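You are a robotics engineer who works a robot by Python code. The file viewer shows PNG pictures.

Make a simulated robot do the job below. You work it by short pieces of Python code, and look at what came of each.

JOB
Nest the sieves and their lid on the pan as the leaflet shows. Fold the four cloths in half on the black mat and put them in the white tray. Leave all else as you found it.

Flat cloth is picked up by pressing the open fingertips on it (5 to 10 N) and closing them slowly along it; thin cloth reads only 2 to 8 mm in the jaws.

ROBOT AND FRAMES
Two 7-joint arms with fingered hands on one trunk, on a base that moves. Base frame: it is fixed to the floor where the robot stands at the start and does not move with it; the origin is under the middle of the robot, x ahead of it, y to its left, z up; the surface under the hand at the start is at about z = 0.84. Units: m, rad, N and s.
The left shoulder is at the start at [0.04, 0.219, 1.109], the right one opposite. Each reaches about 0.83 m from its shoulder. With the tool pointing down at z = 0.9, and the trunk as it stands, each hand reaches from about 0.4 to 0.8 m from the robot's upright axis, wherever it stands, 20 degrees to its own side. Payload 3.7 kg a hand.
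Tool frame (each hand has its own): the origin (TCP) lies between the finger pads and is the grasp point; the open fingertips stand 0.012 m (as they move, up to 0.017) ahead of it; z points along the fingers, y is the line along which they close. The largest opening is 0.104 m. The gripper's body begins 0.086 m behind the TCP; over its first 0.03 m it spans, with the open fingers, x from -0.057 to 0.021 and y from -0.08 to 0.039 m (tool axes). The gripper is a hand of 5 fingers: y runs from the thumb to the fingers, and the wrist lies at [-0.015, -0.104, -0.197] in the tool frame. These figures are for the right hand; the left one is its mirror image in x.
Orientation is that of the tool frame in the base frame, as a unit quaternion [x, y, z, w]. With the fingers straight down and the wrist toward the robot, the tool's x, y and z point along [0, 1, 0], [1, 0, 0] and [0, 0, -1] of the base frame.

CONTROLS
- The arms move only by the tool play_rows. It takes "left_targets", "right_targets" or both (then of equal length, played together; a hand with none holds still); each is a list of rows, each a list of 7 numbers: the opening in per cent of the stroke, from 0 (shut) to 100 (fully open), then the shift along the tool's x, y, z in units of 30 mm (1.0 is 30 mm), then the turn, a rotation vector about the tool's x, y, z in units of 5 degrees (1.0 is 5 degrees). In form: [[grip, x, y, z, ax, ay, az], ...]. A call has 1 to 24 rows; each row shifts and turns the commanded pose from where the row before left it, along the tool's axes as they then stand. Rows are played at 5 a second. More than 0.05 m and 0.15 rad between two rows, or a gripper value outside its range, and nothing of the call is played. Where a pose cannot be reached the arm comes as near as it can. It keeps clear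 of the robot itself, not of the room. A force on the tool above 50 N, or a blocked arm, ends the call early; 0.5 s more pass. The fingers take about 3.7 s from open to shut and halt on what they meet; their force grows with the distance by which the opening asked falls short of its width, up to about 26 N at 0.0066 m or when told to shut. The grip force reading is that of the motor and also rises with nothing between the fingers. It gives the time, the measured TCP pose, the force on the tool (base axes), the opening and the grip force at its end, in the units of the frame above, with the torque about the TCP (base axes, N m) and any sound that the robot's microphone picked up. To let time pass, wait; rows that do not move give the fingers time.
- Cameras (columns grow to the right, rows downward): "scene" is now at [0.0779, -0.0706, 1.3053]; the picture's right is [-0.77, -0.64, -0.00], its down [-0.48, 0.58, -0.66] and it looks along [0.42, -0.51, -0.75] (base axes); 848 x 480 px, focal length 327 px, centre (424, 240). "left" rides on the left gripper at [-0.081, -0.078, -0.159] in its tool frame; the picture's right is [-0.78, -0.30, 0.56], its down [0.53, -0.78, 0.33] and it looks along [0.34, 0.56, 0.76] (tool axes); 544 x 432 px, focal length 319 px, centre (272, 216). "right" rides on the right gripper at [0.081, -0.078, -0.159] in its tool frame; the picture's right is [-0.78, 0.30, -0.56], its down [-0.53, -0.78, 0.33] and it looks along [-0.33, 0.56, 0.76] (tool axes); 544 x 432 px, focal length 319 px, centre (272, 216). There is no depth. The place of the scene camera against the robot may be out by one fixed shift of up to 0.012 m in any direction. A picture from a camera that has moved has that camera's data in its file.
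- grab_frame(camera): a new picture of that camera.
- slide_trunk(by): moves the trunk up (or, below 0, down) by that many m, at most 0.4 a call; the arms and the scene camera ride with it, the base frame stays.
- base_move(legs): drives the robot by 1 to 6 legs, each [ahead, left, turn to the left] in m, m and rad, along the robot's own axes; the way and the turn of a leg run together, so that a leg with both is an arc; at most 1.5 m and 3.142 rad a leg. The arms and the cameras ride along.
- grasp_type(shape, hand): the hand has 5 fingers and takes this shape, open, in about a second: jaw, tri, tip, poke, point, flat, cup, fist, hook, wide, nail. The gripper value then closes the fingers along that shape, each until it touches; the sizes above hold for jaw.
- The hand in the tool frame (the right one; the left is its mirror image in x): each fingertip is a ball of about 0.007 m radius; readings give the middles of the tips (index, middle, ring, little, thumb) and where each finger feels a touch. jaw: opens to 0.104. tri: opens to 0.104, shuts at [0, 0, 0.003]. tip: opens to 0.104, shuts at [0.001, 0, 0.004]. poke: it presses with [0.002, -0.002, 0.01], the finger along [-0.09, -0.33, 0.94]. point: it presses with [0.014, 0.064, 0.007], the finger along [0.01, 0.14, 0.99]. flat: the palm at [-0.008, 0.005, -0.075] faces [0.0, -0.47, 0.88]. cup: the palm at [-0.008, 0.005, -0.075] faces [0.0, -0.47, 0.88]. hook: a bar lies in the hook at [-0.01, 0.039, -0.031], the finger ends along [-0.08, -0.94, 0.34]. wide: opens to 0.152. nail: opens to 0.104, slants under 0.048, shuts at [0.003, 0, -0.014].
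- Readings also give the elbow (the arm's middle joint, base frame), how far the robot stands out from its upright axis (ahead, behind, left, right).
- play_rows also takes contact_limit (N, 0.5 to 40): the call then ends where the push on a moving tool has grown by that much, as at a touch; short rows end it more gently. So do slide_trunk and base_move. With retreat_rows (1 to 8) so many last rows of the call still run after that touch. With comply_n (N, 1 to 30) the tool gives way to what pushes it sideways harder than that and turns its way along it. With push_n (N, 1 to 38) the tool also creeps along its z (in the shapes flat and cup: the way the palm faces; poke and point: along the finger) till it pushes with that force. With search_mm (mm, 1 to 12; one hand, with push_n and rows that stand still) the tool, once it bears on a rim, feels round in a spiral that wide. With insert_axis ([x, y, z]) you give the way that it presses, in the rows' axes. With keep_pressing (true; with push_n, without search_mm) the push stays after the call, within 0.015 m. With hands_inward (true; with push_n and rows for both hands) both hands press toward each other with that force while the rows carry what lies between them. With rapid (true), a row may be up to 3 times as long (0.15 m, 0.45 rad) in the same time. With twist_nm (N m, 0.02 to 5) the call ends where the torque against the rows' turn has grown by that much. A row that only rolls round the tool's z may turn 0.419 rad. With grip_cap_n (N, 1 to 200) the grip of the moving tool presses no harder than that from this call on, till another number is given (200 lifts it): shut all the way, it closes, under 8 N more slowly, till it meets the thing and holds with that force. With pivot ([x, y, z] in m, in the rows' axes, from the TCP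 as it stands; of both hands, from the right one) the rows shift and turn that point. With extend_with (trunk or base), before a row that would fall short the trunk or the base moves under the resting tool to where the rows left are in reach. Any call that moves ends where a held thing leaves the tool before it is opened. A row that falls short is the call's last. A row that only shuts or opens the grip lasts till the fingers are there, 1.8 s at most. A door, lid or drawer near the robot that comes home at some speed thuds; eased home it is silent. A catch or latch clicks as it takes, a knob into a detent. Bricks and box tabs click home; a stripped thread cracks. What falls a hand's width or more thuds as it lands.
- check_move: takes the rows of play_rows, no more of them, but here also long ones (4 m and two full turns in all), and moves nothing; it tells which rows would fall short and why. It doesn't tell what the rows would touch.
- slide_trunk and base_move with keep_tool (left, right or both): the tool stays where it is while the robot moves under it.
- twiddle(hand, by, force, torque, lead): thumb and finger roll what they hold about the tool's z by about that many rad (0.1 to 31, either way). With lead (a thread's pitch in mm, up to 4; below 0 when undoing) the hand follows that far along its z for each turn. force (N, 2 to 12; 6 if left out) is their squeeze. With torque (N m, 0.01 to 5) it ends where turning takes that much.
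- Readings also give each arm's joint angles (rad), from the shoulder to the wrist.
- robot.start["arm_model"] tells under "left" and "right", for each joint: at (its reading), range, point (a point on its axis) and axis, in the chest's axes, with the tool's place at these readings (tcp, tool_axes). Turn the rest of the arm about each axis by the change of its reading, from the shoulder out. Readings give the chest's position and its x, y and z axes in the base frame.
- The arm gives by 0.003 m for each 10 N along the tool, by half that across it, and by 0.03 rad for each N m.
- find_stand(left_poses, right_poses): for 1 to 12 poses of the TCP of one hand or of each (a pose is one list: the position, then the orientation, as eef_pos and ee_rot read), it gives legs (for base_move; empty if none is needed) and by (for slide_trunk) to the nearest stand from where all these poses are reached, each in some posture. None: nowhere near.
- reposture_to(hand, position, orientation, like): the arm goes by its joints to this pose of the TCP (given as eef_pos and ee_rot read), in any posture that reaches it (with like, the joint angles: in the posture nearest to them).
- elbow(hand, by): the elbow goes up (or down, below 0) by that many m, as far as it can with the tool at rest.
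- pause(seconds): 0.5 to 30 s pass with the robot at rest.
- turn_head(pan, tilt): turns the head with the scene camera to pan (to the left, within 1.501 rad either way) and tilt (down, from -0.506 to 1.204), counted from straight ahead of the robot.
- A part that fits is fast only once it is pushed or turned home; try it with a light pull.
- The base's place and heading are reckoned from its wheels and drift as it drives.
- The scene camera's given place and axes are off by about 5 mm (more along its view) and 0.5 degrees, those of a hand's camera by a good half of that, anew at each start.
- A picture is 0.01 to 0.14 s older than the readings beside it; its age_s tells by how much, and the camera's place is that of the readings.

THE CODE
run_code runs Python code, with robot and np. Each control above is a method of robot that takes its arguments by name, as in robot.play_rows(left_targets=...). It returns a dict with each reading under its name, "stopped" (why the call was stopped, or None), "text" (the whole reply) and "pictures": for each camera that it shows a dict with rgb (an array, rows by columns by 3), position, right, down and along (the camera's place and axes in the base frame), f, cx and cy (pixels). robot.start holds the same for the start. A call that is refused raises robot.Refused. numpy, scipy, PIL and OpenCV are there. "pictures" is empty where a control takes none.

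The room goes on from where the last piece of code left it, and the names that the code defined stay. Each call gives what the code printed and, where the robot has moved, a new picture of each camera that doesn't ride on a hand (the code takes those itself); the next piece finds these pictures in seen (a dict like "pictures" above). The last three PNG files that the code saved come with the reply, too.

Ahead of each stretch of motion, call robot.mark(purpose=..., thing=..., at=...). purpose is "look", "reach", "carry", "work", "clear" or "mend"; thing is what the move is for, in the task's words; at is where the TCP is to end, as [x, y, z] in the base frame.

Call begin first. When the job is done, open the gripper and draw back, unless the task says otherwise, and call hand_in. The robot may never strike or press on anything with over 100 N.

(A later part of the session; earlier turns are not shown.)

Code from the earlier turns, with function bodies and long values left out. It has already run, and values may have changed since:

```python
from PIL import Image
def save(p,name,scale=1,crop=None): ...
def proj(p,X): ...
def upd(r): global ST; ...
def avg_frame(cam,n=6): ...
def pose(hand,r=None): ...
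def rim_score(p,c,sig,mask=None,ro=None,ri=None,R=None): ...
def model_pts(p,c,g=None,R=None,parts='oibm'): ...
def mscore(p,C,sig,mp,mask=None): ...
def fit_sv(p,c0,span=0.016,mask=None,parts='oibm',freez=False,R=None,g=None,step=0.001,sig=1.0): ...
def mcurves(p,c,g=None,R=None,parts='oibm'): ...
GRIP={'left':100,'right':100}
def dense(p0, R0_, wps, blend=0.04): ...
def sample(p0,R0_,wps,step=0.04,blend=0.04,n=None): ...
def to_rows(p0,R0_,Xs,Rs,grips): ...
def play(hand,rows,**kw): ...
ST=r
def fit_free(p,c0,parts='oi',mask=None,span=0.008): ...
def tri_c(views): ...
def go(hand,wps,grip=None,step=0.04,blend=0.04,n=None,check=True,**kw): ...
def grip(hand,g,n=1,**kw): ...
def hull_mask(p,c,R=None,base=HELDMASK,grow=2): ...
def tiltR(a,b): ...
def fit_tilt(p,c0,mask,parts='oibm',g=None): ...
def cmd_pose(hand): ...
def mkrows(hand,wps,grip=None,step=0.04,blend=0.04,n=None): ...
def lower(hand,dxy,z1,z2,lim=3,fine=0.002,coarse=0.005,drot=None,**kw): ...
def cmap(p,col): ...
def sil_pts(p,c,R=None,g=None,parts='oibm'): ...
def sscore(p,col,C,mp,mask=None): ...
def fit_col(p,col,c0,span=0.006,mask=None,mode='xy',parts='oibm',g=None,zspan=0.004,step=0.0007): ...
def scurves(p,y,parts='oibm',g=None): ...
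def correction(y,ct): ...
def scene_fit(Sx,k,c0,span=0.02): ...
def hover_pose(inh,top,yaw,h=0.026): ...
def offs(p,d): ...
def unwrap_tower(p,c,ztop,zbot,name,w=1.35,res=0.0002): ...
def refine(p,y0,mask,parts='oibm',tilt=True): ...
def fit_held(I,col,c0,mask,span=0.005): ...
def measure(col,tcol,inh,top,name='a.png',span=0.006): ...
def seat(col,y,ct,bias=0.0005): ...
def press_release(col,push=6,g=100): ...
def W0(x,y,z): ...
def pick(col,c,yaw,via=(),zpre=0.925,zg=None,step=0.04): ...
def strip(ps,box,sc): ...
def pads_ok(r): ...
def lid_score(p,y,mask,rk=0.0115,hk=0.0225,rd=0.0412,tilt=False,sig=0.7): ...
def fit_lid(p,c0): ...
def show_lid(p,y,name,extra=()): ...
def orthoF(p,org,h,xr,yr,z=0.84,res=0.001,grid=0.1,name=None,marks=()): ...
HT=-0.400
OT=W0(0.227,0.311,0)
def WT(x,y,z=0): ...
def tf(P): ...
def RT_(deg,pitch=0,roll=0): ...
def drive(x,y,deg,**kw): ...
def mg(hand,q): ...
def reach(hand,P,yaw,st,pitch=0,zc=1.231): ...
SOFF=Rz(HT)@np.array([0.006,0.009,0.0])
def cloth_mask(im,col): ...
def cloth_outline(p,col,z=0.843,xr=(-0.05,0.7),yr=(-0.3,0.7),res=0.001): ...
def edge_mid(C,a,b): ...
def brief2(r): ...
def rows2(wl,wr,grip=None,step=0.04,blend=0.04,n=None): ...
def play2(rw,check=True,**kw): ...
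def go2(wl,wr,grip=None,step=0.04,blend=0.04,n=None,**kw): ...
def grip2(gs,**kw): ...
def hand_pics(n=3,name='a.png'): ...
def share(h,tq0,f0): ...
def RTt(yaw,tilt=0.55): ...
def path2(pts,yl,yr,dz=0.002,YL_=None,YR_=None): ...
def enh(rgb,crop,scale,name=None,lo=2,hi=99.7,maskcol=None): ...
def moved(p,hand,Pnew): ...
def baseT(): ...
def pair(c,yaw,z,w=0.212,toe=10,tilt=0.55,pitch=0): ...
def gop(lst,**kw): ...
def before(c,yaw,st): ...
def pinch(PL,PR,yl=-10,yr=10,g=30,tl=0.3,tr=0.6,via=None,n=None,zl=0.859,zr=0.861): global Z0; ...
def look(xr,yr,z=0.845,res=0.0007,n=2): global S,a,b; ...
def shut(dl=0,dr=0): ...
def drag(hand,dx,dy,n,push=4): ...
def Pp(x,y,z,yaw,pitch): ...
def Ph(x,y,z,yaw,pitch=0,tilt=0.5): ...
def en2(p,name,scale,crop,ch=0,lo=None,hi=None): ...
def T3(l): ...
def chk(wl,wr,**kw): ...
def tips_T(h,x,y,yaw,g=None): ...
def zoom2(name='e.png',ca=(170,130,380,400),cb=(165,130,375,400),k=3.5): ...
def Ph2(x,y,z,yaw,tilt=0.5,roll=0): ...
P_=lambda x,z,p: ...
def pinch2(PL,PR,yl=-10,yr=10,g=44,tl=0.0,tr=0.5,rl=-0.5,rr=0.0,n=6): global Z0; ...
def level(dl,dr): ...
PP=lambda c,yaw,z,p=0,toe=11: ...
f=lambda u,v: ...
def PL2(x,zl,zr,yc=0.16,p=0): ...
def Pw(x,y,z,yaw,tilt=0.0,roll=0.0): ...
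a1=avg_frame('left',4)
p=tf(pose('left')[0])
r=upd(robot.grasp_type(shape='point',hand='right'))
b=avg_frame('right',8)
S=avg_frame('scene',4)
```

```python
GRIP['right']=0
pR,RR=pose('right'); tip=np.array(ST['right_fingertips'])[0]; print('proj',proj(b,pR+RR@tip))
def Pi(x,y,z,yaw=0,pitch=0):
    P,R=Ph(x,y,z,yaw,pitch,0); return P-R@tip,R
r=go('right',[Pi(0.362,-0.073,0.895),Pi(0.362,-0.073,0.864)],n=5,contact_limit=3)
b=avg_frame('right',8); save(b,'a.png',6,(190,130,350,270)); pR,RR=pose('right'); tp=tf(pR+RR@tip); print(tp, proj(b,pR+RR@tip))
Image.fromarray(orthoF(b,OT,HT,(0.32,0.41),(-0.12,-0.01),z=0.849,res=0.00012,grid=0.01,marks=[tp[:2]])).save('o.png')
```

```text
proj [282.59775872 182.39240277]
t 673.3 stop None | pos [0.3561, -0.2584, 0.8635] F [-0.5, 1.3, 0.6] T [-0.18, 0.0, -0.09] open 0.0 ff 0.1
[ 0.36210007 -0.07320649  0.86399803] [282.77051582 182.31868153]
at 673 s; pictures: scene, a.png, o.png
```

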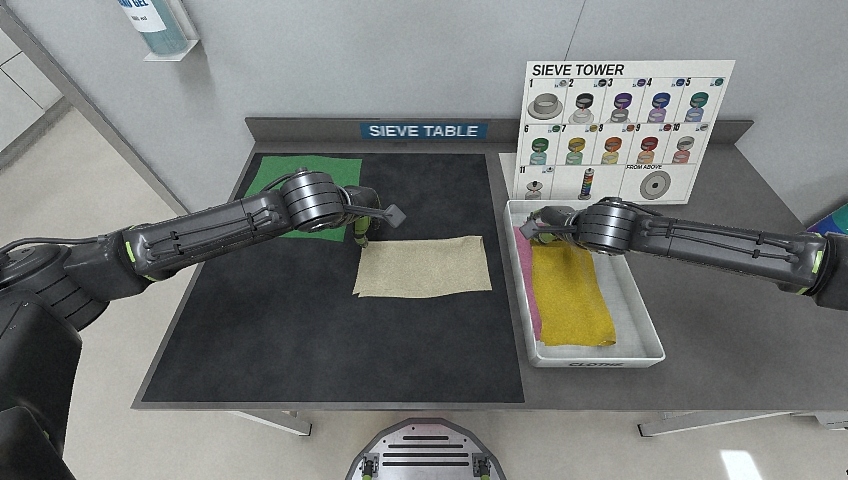

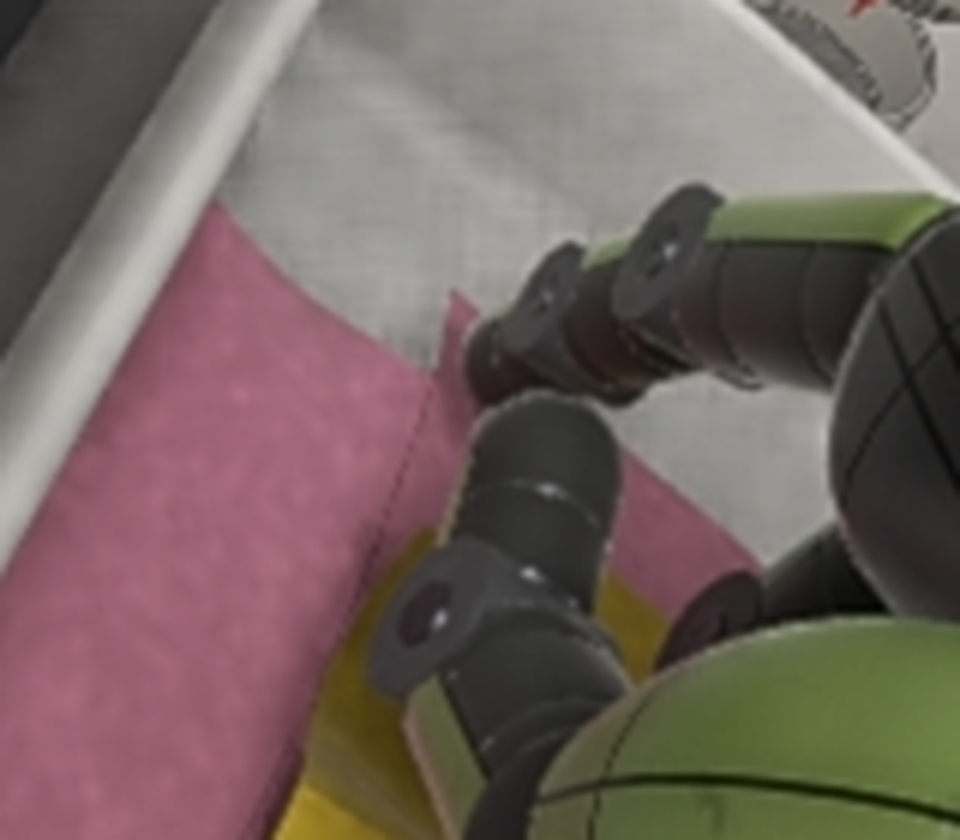

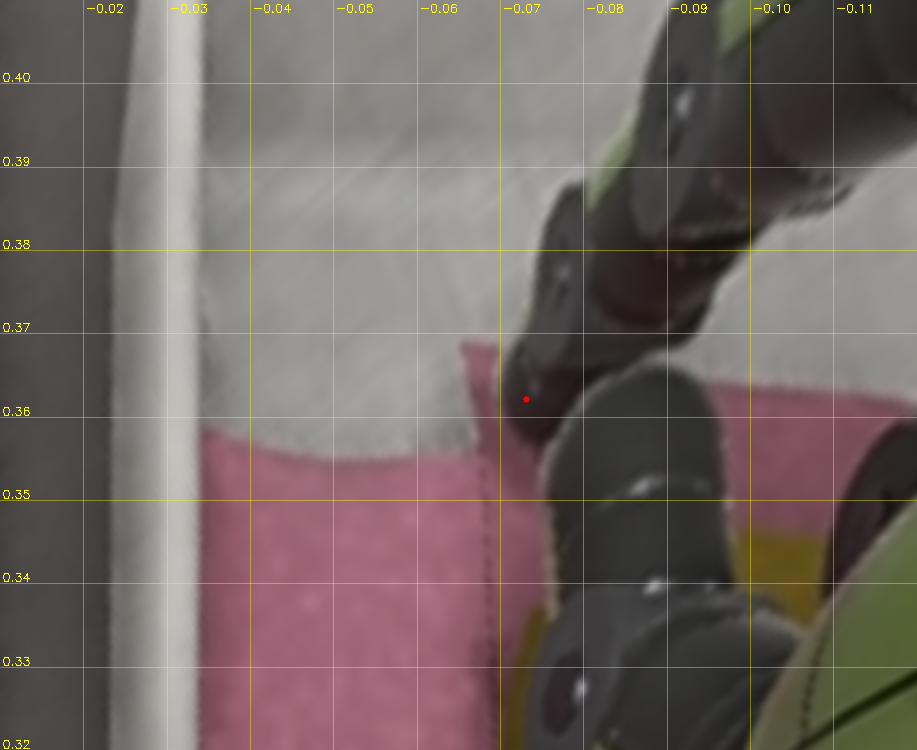

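```python
r=go('right',[Pi(0.3675,-0.074,0.859)],n=1)
r=upd(robot.play_rows(right_targets=[[0,0,0,0,0,0,0]]*4,push_n=3)); brief2(r)
b=avg_frame('right',8); save(b,'a.png',6,(190,130,350,270)); pR,RR=pose('right'); tp=tf(pR+RR@tip); print(tp, r['right_touch'] if 'right_touch' in r else None)
b0=b
Image.fromarray(orthoF(b,OT,HT,(0.32,0.41),(-0.12,-0.01),z=0.849,res=0.00012,grid=0.01,marks=[tp[:2]])).save('o.png')
```

```text
t 673.9 stop None | pos [0.3612, -0.261, 0.8586] F [-0.9, 1.1, 0.5] T [-0.15, -0.06, -0.07] open 0.0 ff 0.1
t 675.1 stop None
   left T-pos [0.2853 0.2613 0.9146] F [0.7, -0.2, 0.7] open 0.0281 ff 0.1 touch None
   right T-pos [ 0.3014 -0.0881  0.8558] F [-0.9, 1.1, 0.7] open 0.0 ff 0.0 touch None
[ 0.36741357 -0.07421641  0.8562017 ] None
at 675 s; pictures: scene, a.png, o.png
```

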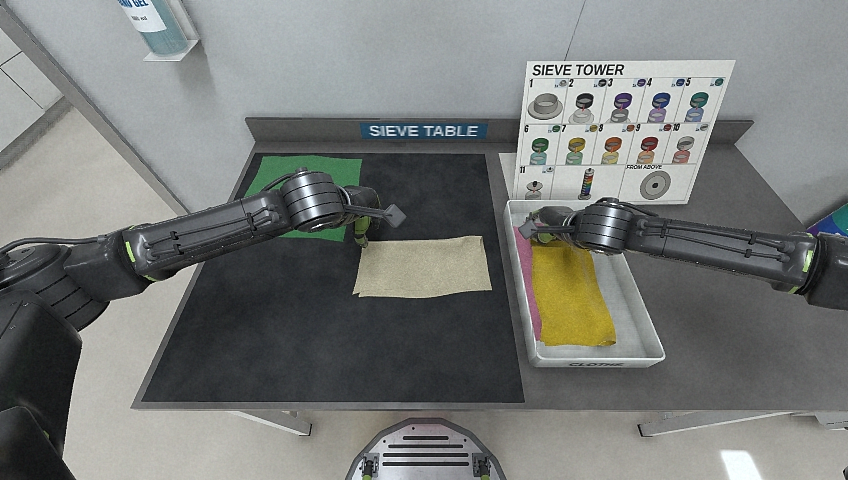

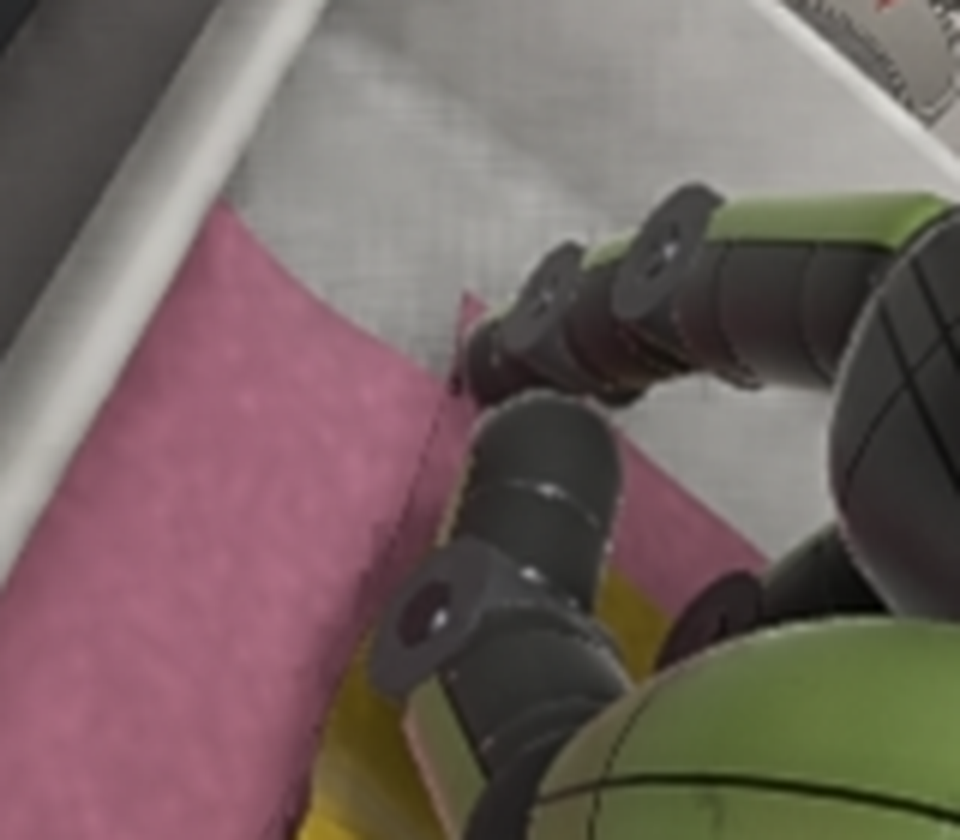

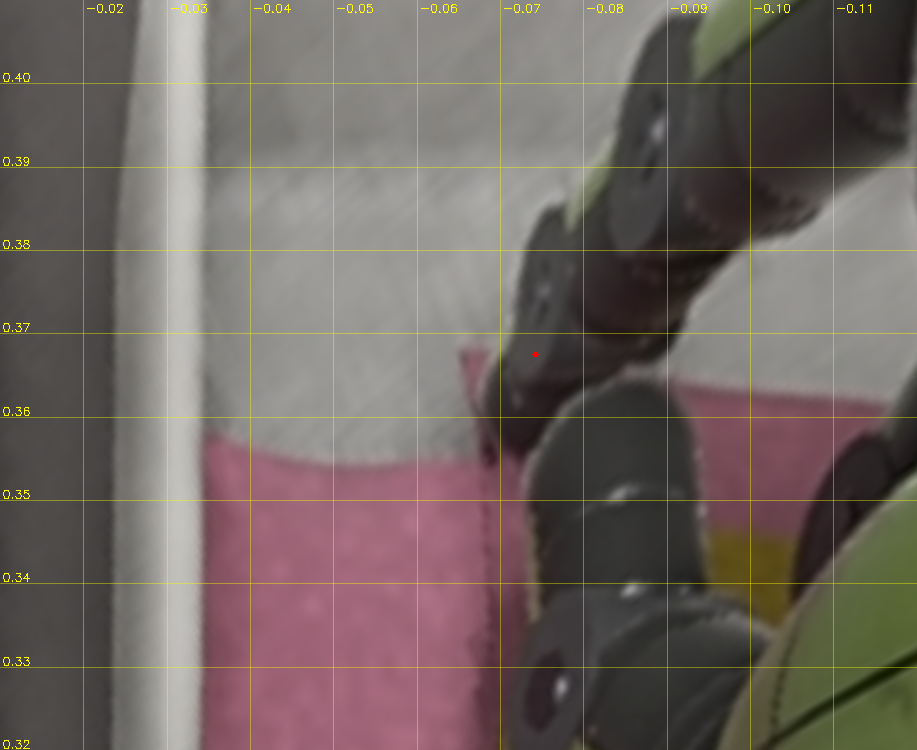

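```python
r=go('right',[Pi(0.372,-0.0765,0.8555)],n=1)
r=upd(robot.play_rows(right_targets=[[0,0,0,0,0,0,0]]*6,push_n=3.5)); brief2(r)
b=avg_frame('right',8); save(b,'a.png',6,(190,130,350,270)); pR,RR=pose('right'); tp=tf(pR+RR@tip); print(tp)
b0=b
Image.fromarray(orthoF(b,OT,HT,(0.32,0.41),(-0.12,-0.01),z=0.849,res=0.00012,grid=0.01,marks=[tp[:2]])).save('o.png')
```

```text
t 675.6 stop None | pos [0.364, -0.2658, 0.8552] F [-0.9, 1.3, 0.6] T [-0.17, -0.06, -0.08] open 0.0 ff 0.0
t 677.1 stop None
   left T-pos [0.2853 0.2614 0.9146] F [0.6, -0.1, 0.8] open 0.0281 ff 0.2 touch None
   right T-pos [ 0.3064 -0.0905  0.853 ] F [-1.0, 1.1, 2.5] open 0.096 ff 0.1 touch None
[ 0.37245502 -0.07664563  0.85368899]
at 677 s; pictures: scene, a.png, o.png
```

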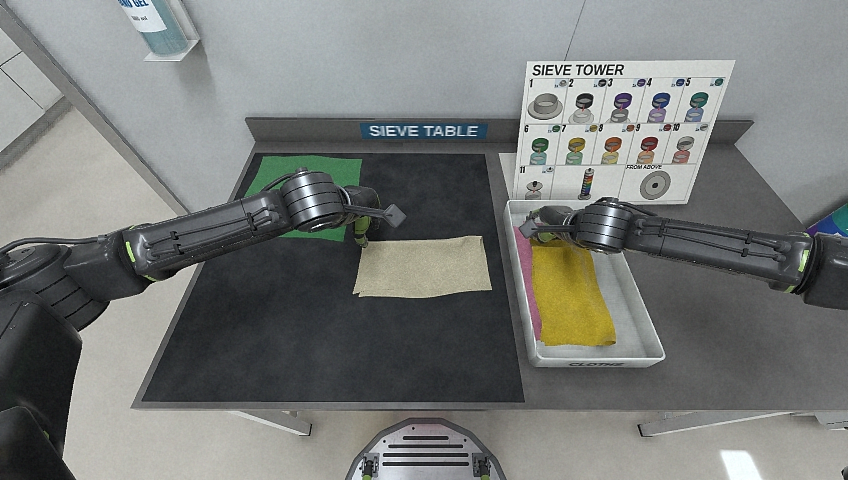

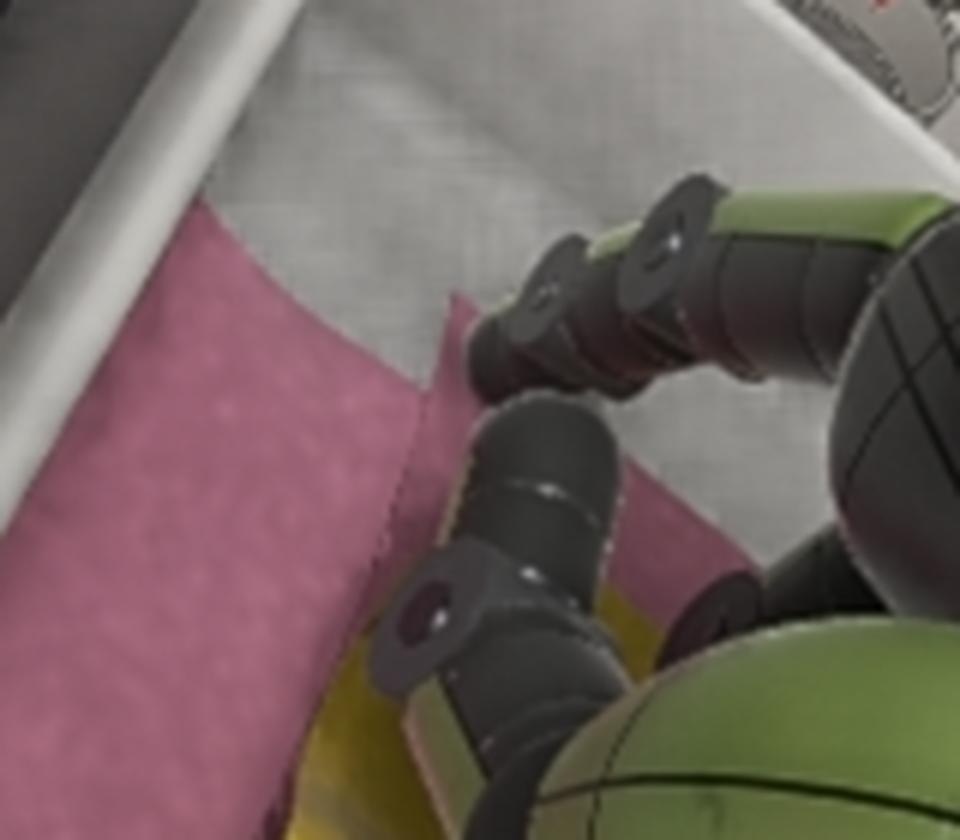

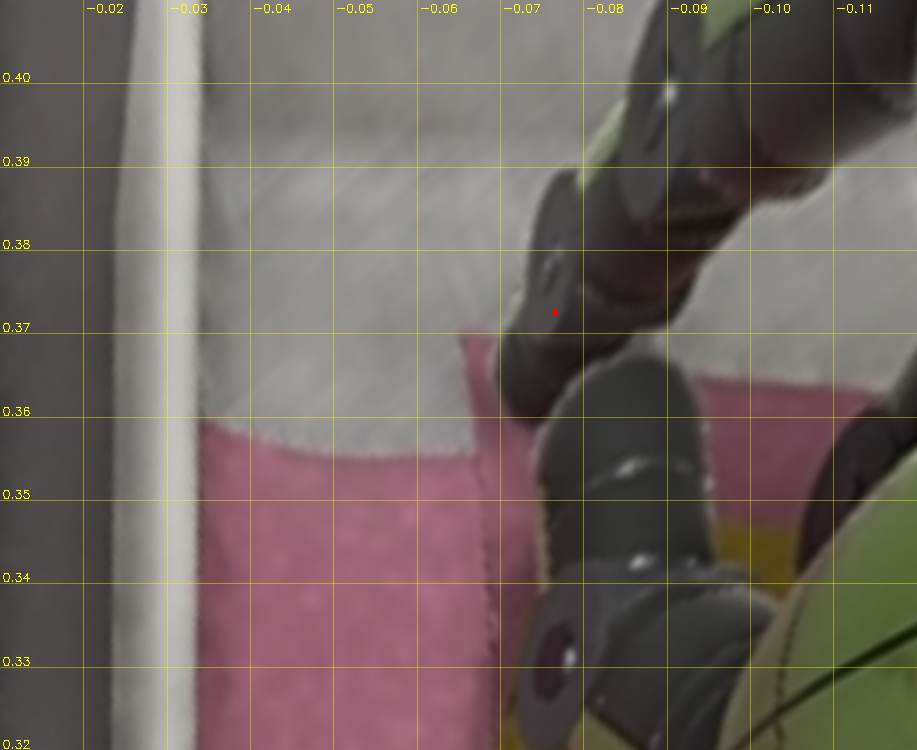

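```python
r=drag('right',0.0,0.024,6,push=3)
b=avg_frame('right',8); save(b,'a.png',6,(190,130,350,270))
Image.fromarray(np.hstack([orthoF(p,OT,HT,(0.28,0.41),(-0.12,-0.01),z=0.849,res=0.00016,grid=0.01) for p in (b0,b)])).save('o.png')
```

```text
t 678.6 stop None
   left T-pos [0.2853 0.2614 0.9146] F [0.7, 0.1, 0.8] open 0.0281 ff 0.0 touch None
   right T-pos [ 0.3063 -0.0664  0.853 ] F [-1.3, 0.6, 2.9] open 0.096 ff 0.1 touch None
at 679 s; pictures: scene, a.png, o.png
```

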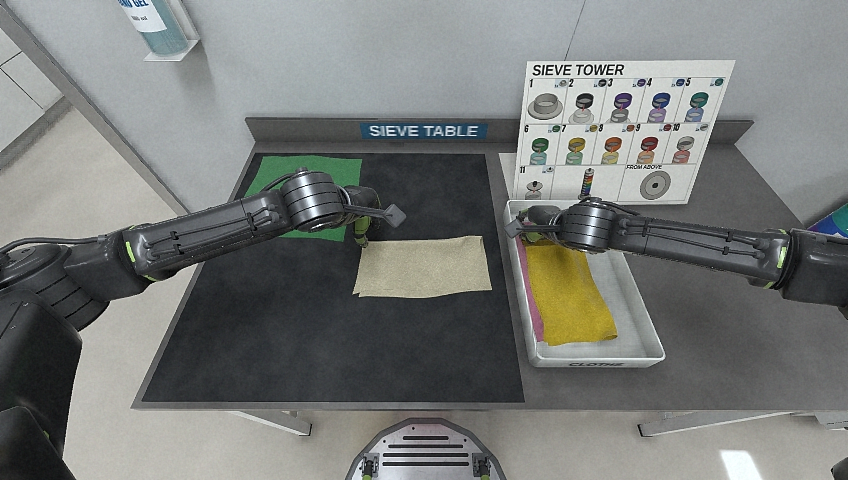

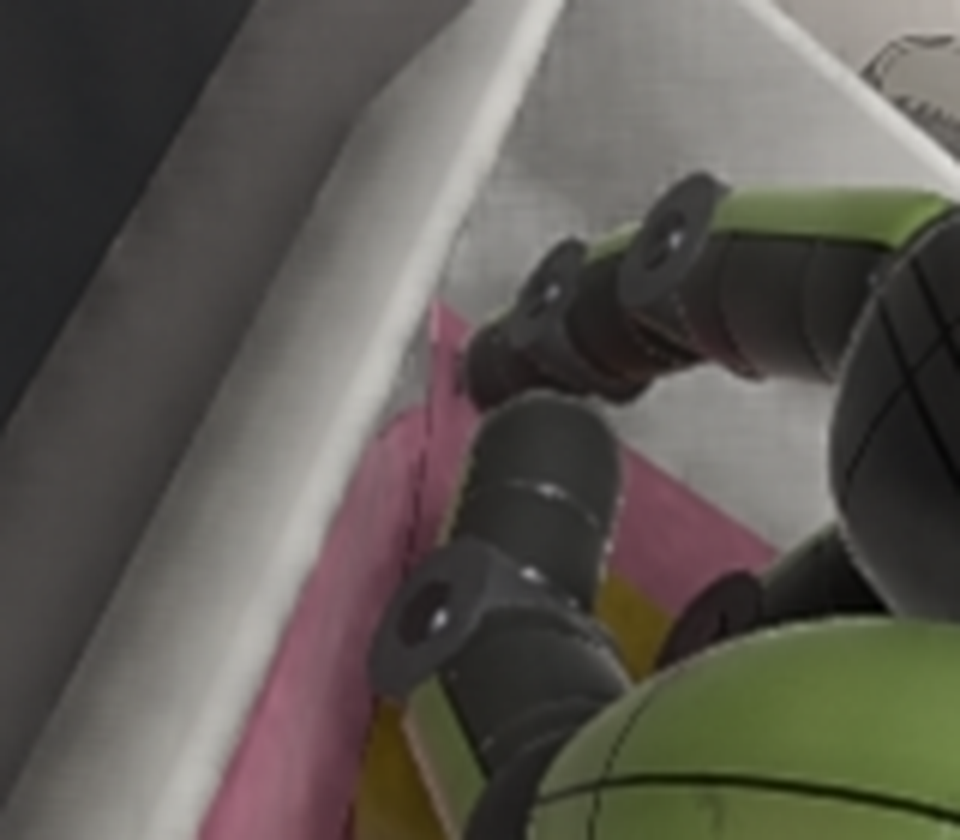

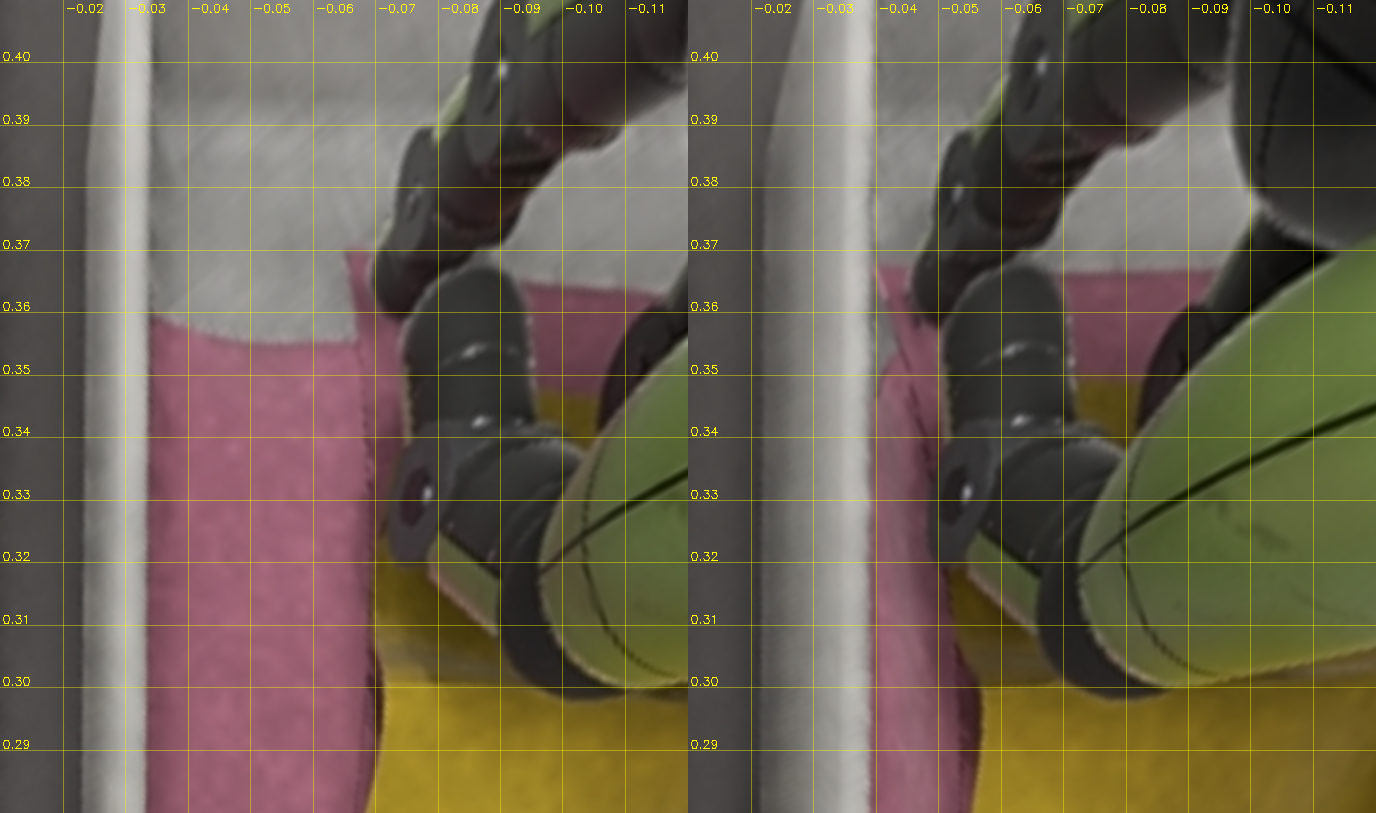

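```python
r=go('right',[Pi(0.371,-0.054,0.89),Pi(0.36,-0.12,0.94)],n=5,blend=0.015)
b=avg_frame('right',10); S=avg_frame('scene',5); save(b,'a.png',4,(40,120,300,380)); save(S,'s.png',8,(500,195,640,365))
Image.fromarray(orthoF(b,OT,HT,(0.18,0.41),(-0.14,-0.0),z=0.849,res=0.00025,grid=0.01)).save('o.png')
```

```text
t 680.0 stop None | pos [0.3358, -0.3005, 0.9399] F [-0.9, 1.2, 0.6] T [-0.15, -0.06, -0.08] open 0.0 ff 0.0
at 680 s; pictures: scene, a.png, s.png, o.png
```

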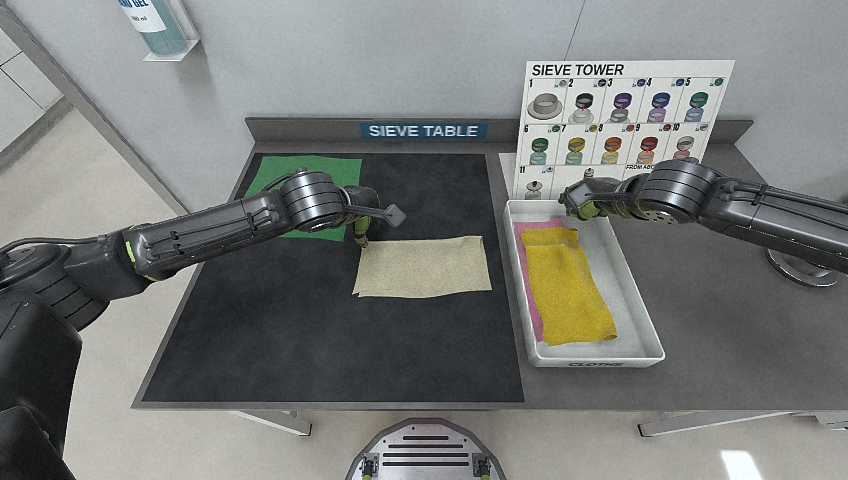

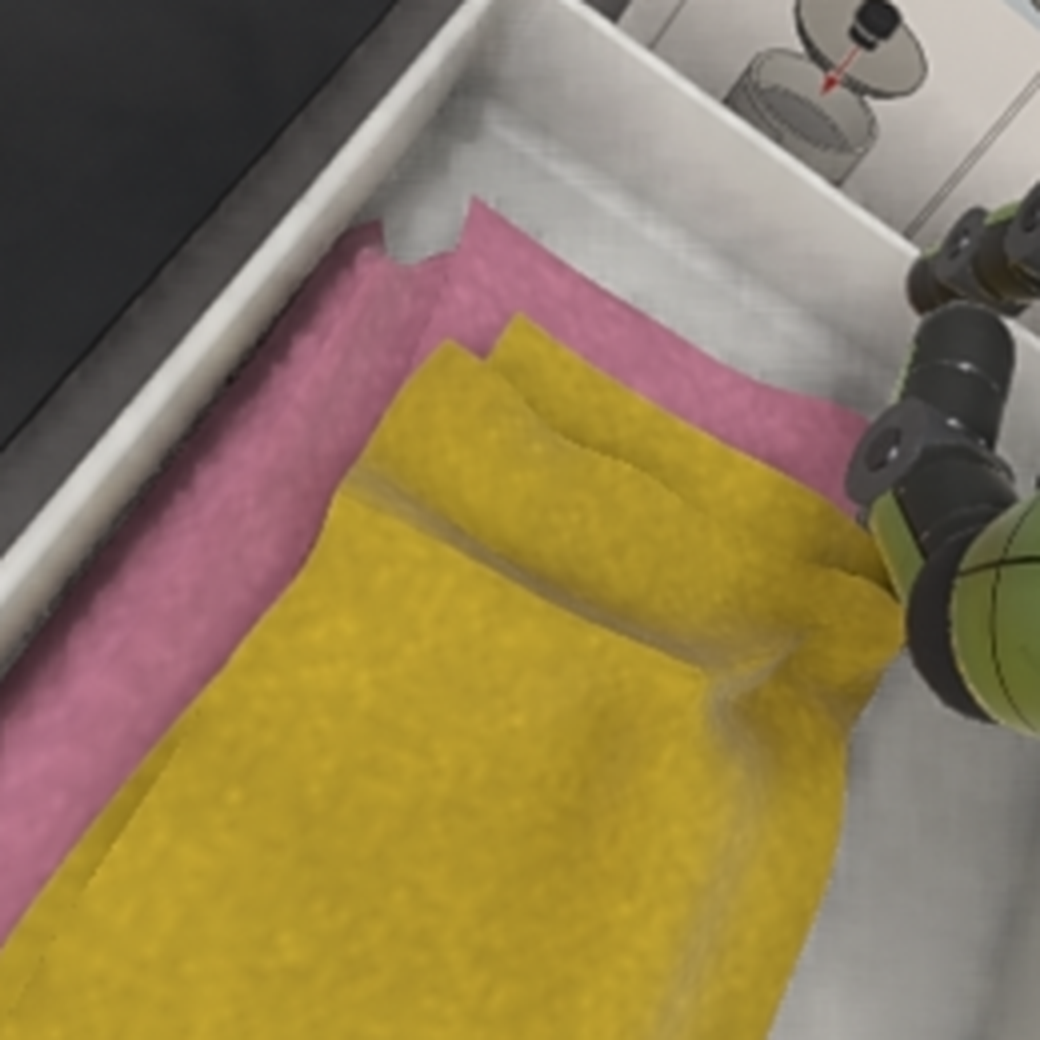

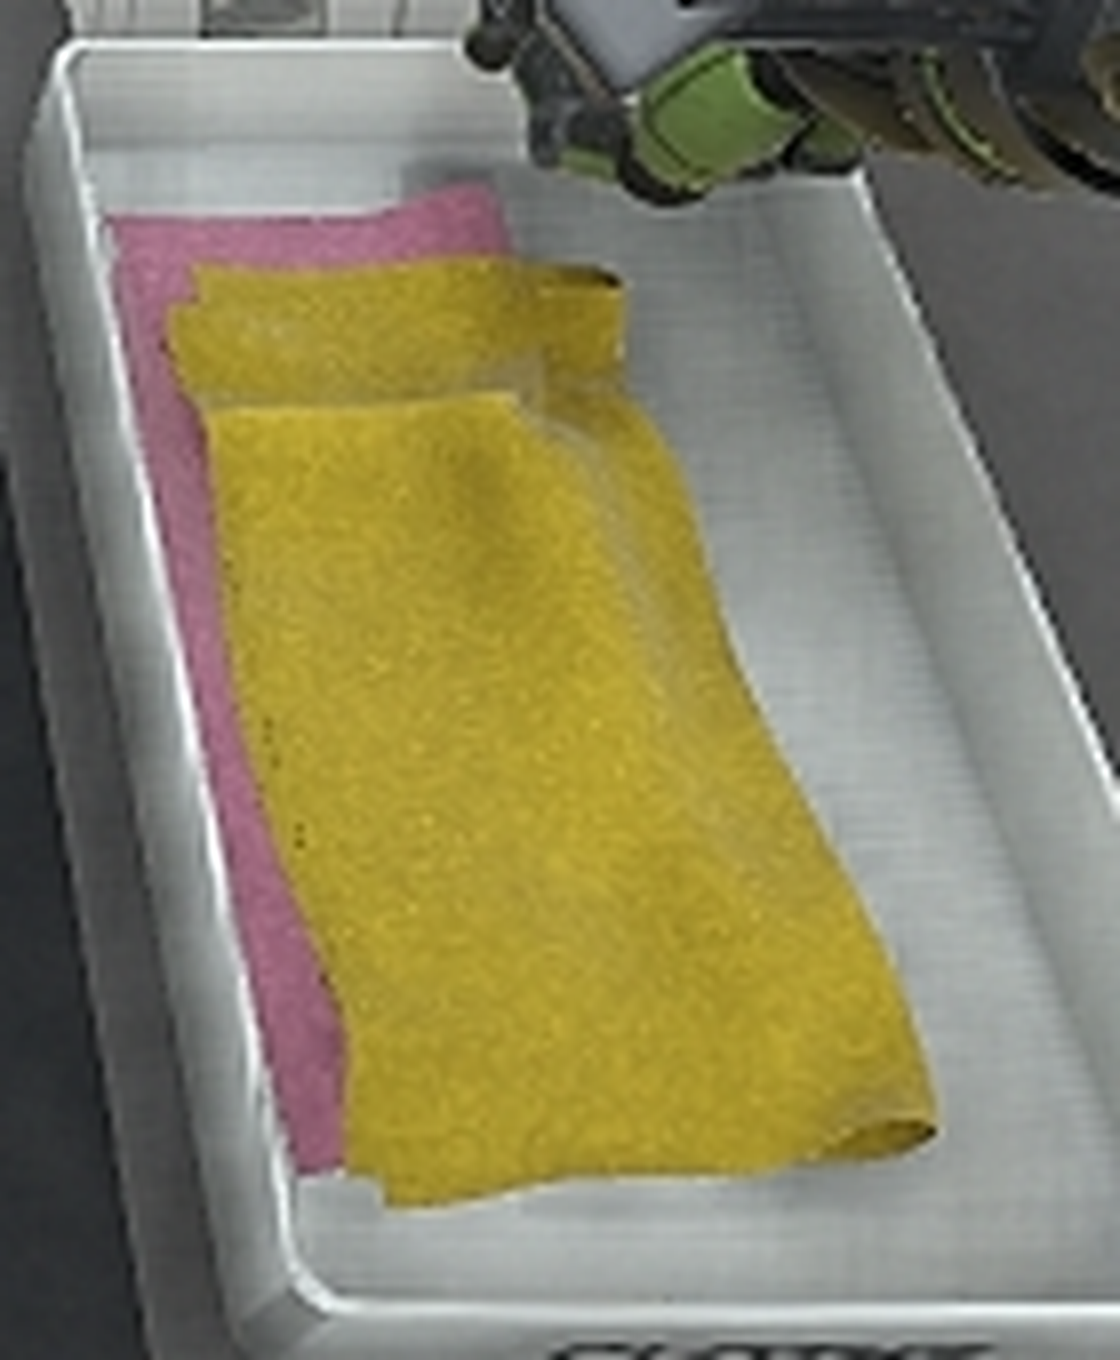

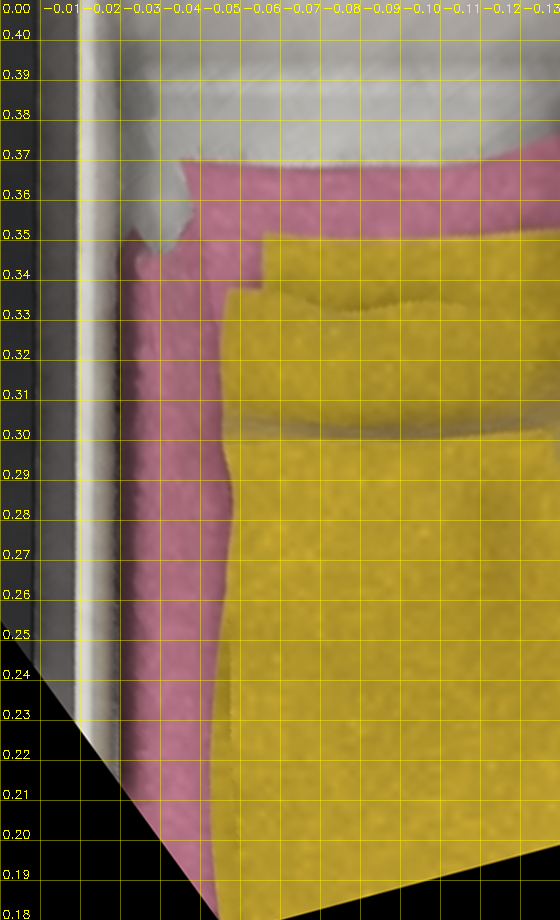

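```python
robot.mark(purpose='reach',thing='beige cloth',at=list(map(float,WT(0.32,0.06,0.858))))
r=upd(robot.grasp_type(shape='tri',hand='right')); print(r['right_shape'],r['right_opening']); GRIP['right']=100
r=go('right',[Ph(0.30,-0.02,0.96,5,0,0.5),Ph(0.305,0.06,0.93,11,0,1.0)],grip=30,n=12,blend=0.04)
look((0.14,0.38),(0.0,0.33),z=0.85,res=0.00055,n=4); save(S,'s.png',6,(330,200,520,345))
```

```text
tri 0.0922
t 685.2 stop None | pos [0.4207, -0.1255, 0.9292] F [-0.8, 1.4, 0.5] T [-0.2, -0.07, -0.09] open 0.0313 ff 0.0
at 685 s; pictures: scene, a.png, o.png, s.png
```

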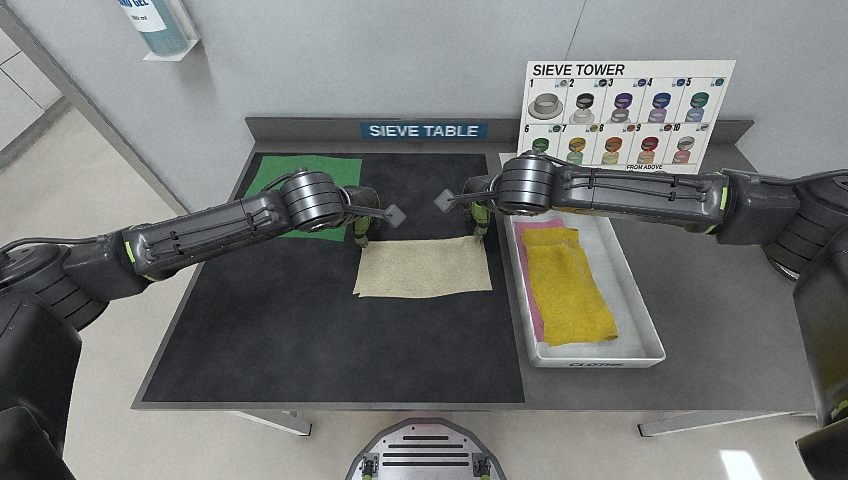

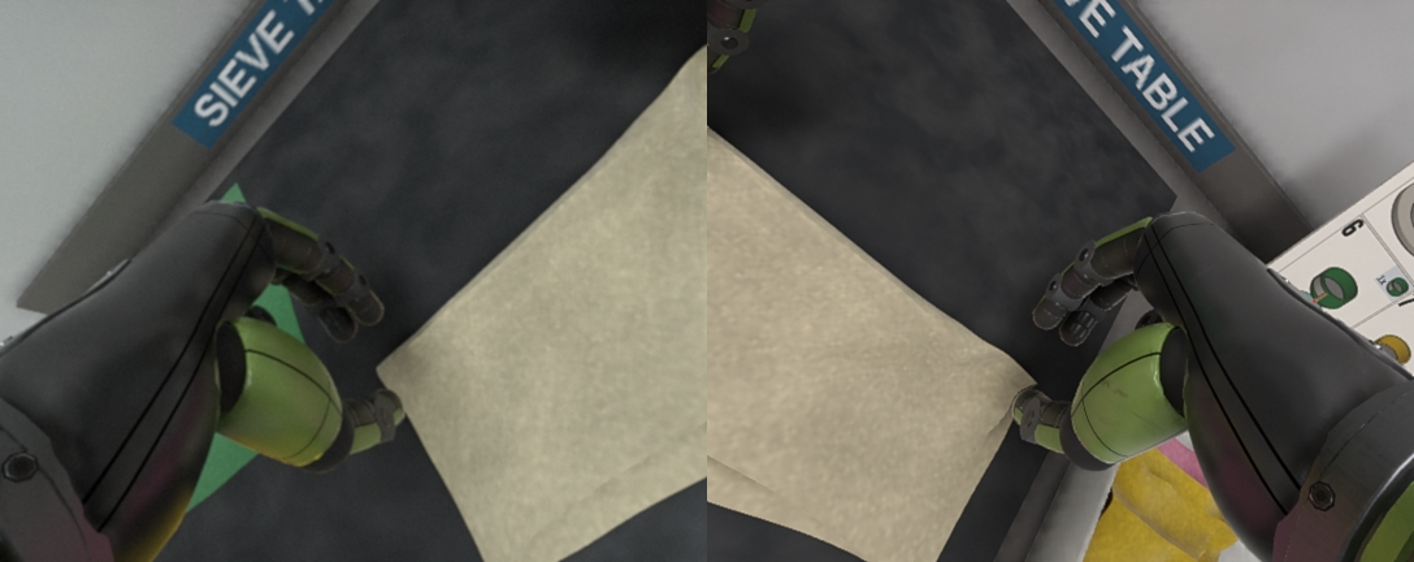

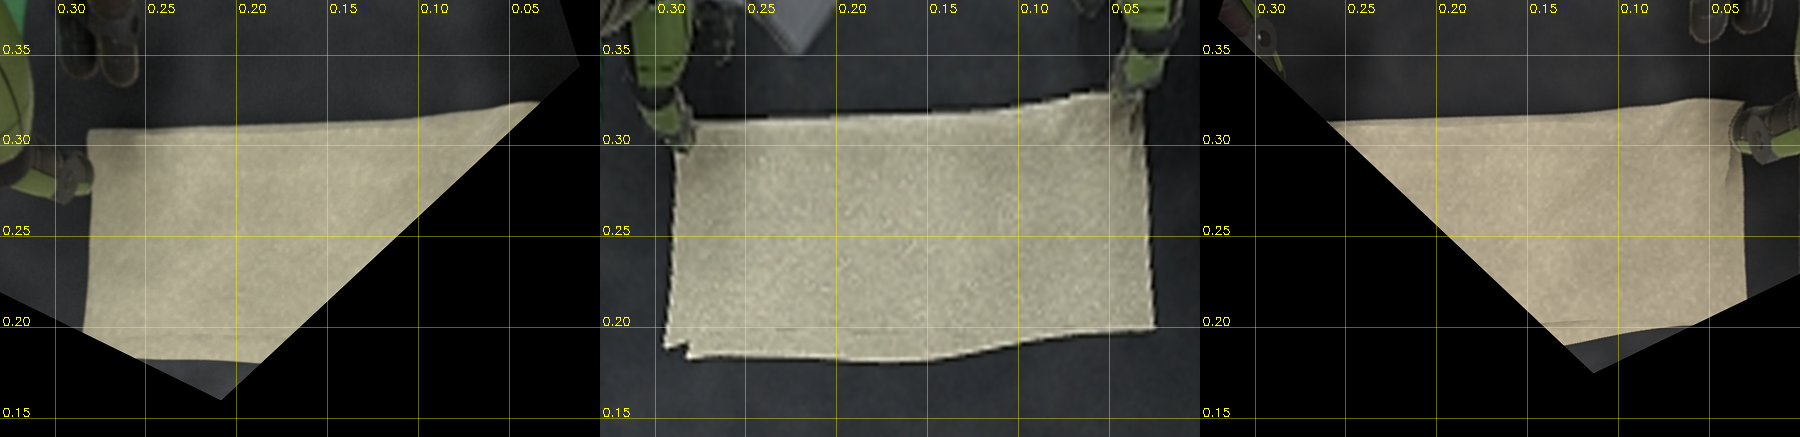

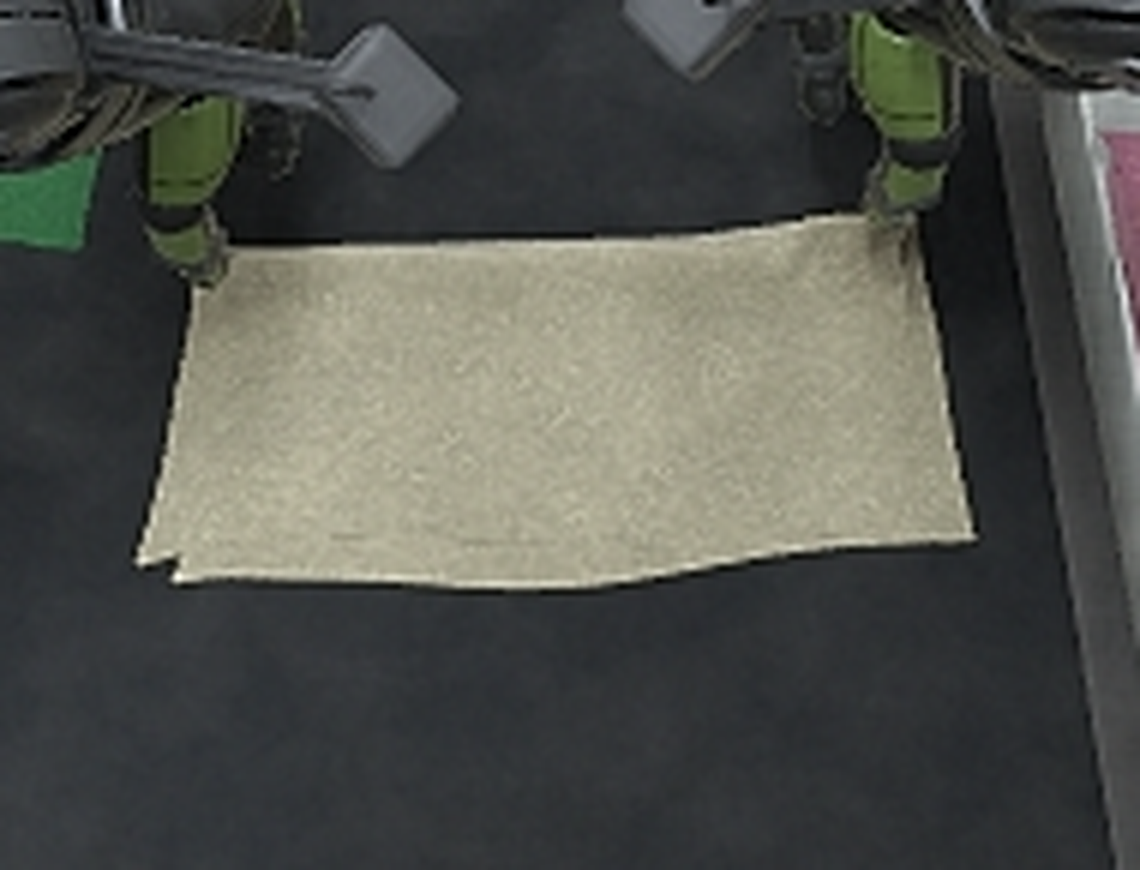

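```python
wl=[Ph2(0.3085,0.257,0.885,-11,0.5,-0.3),Ph2(0.3085,0.257,0.858,-11,0.5,-0.3)]; wr=[Ph2(0.3245,0.060,0.887,11,1.1,0),Ph2(0.3245,0.060,0.860,11,1.1,0)]
r=go2(wl,wr,grip=30,n=5,blend=0.012)
Z0={h:(np.array(ST[h+'_wrist_torque']),np.array(ST[h+'_contact_force'])) for h in ('left','right')}
r=grip2([30]*4,push_n=7); print([share(h,*Z0[h]) for h in Z0])
a,b=hand_pics(3,'a.png'); zoom2(ca=(190,170,400,400),cb=(145,170,355,400))
```

```text
t 687.3 stop None
   left T-pos [0.3083 0.2573 0.8579] F [0.9, 0.0, 0.9] open 0.0281 ff 0.0 touch None
   right T-pos [0.3246 0.0597 0.8609] F [-0.9, 1.3, 0.5] open 0.0316 ff 0.0 touch None
t 688.6 stop None
   left T-pos [0.3091 0.2561 0.8558] F [0.5, 0.7, 7.7] open 0.0287 ff 0.1 touch None
   right T-pos [0.325  0.0607 0.8581] F [-1.0, 1.7, 8.4] open 0.0299 ff 0.0 touch None
[(np.float64(6.8), array([-0.0039, -0.0248])), (np.float64(7.9), array([ 0.0013, -0.0336]))]
at 689 s; pictures: scene, a.png, e.png
```

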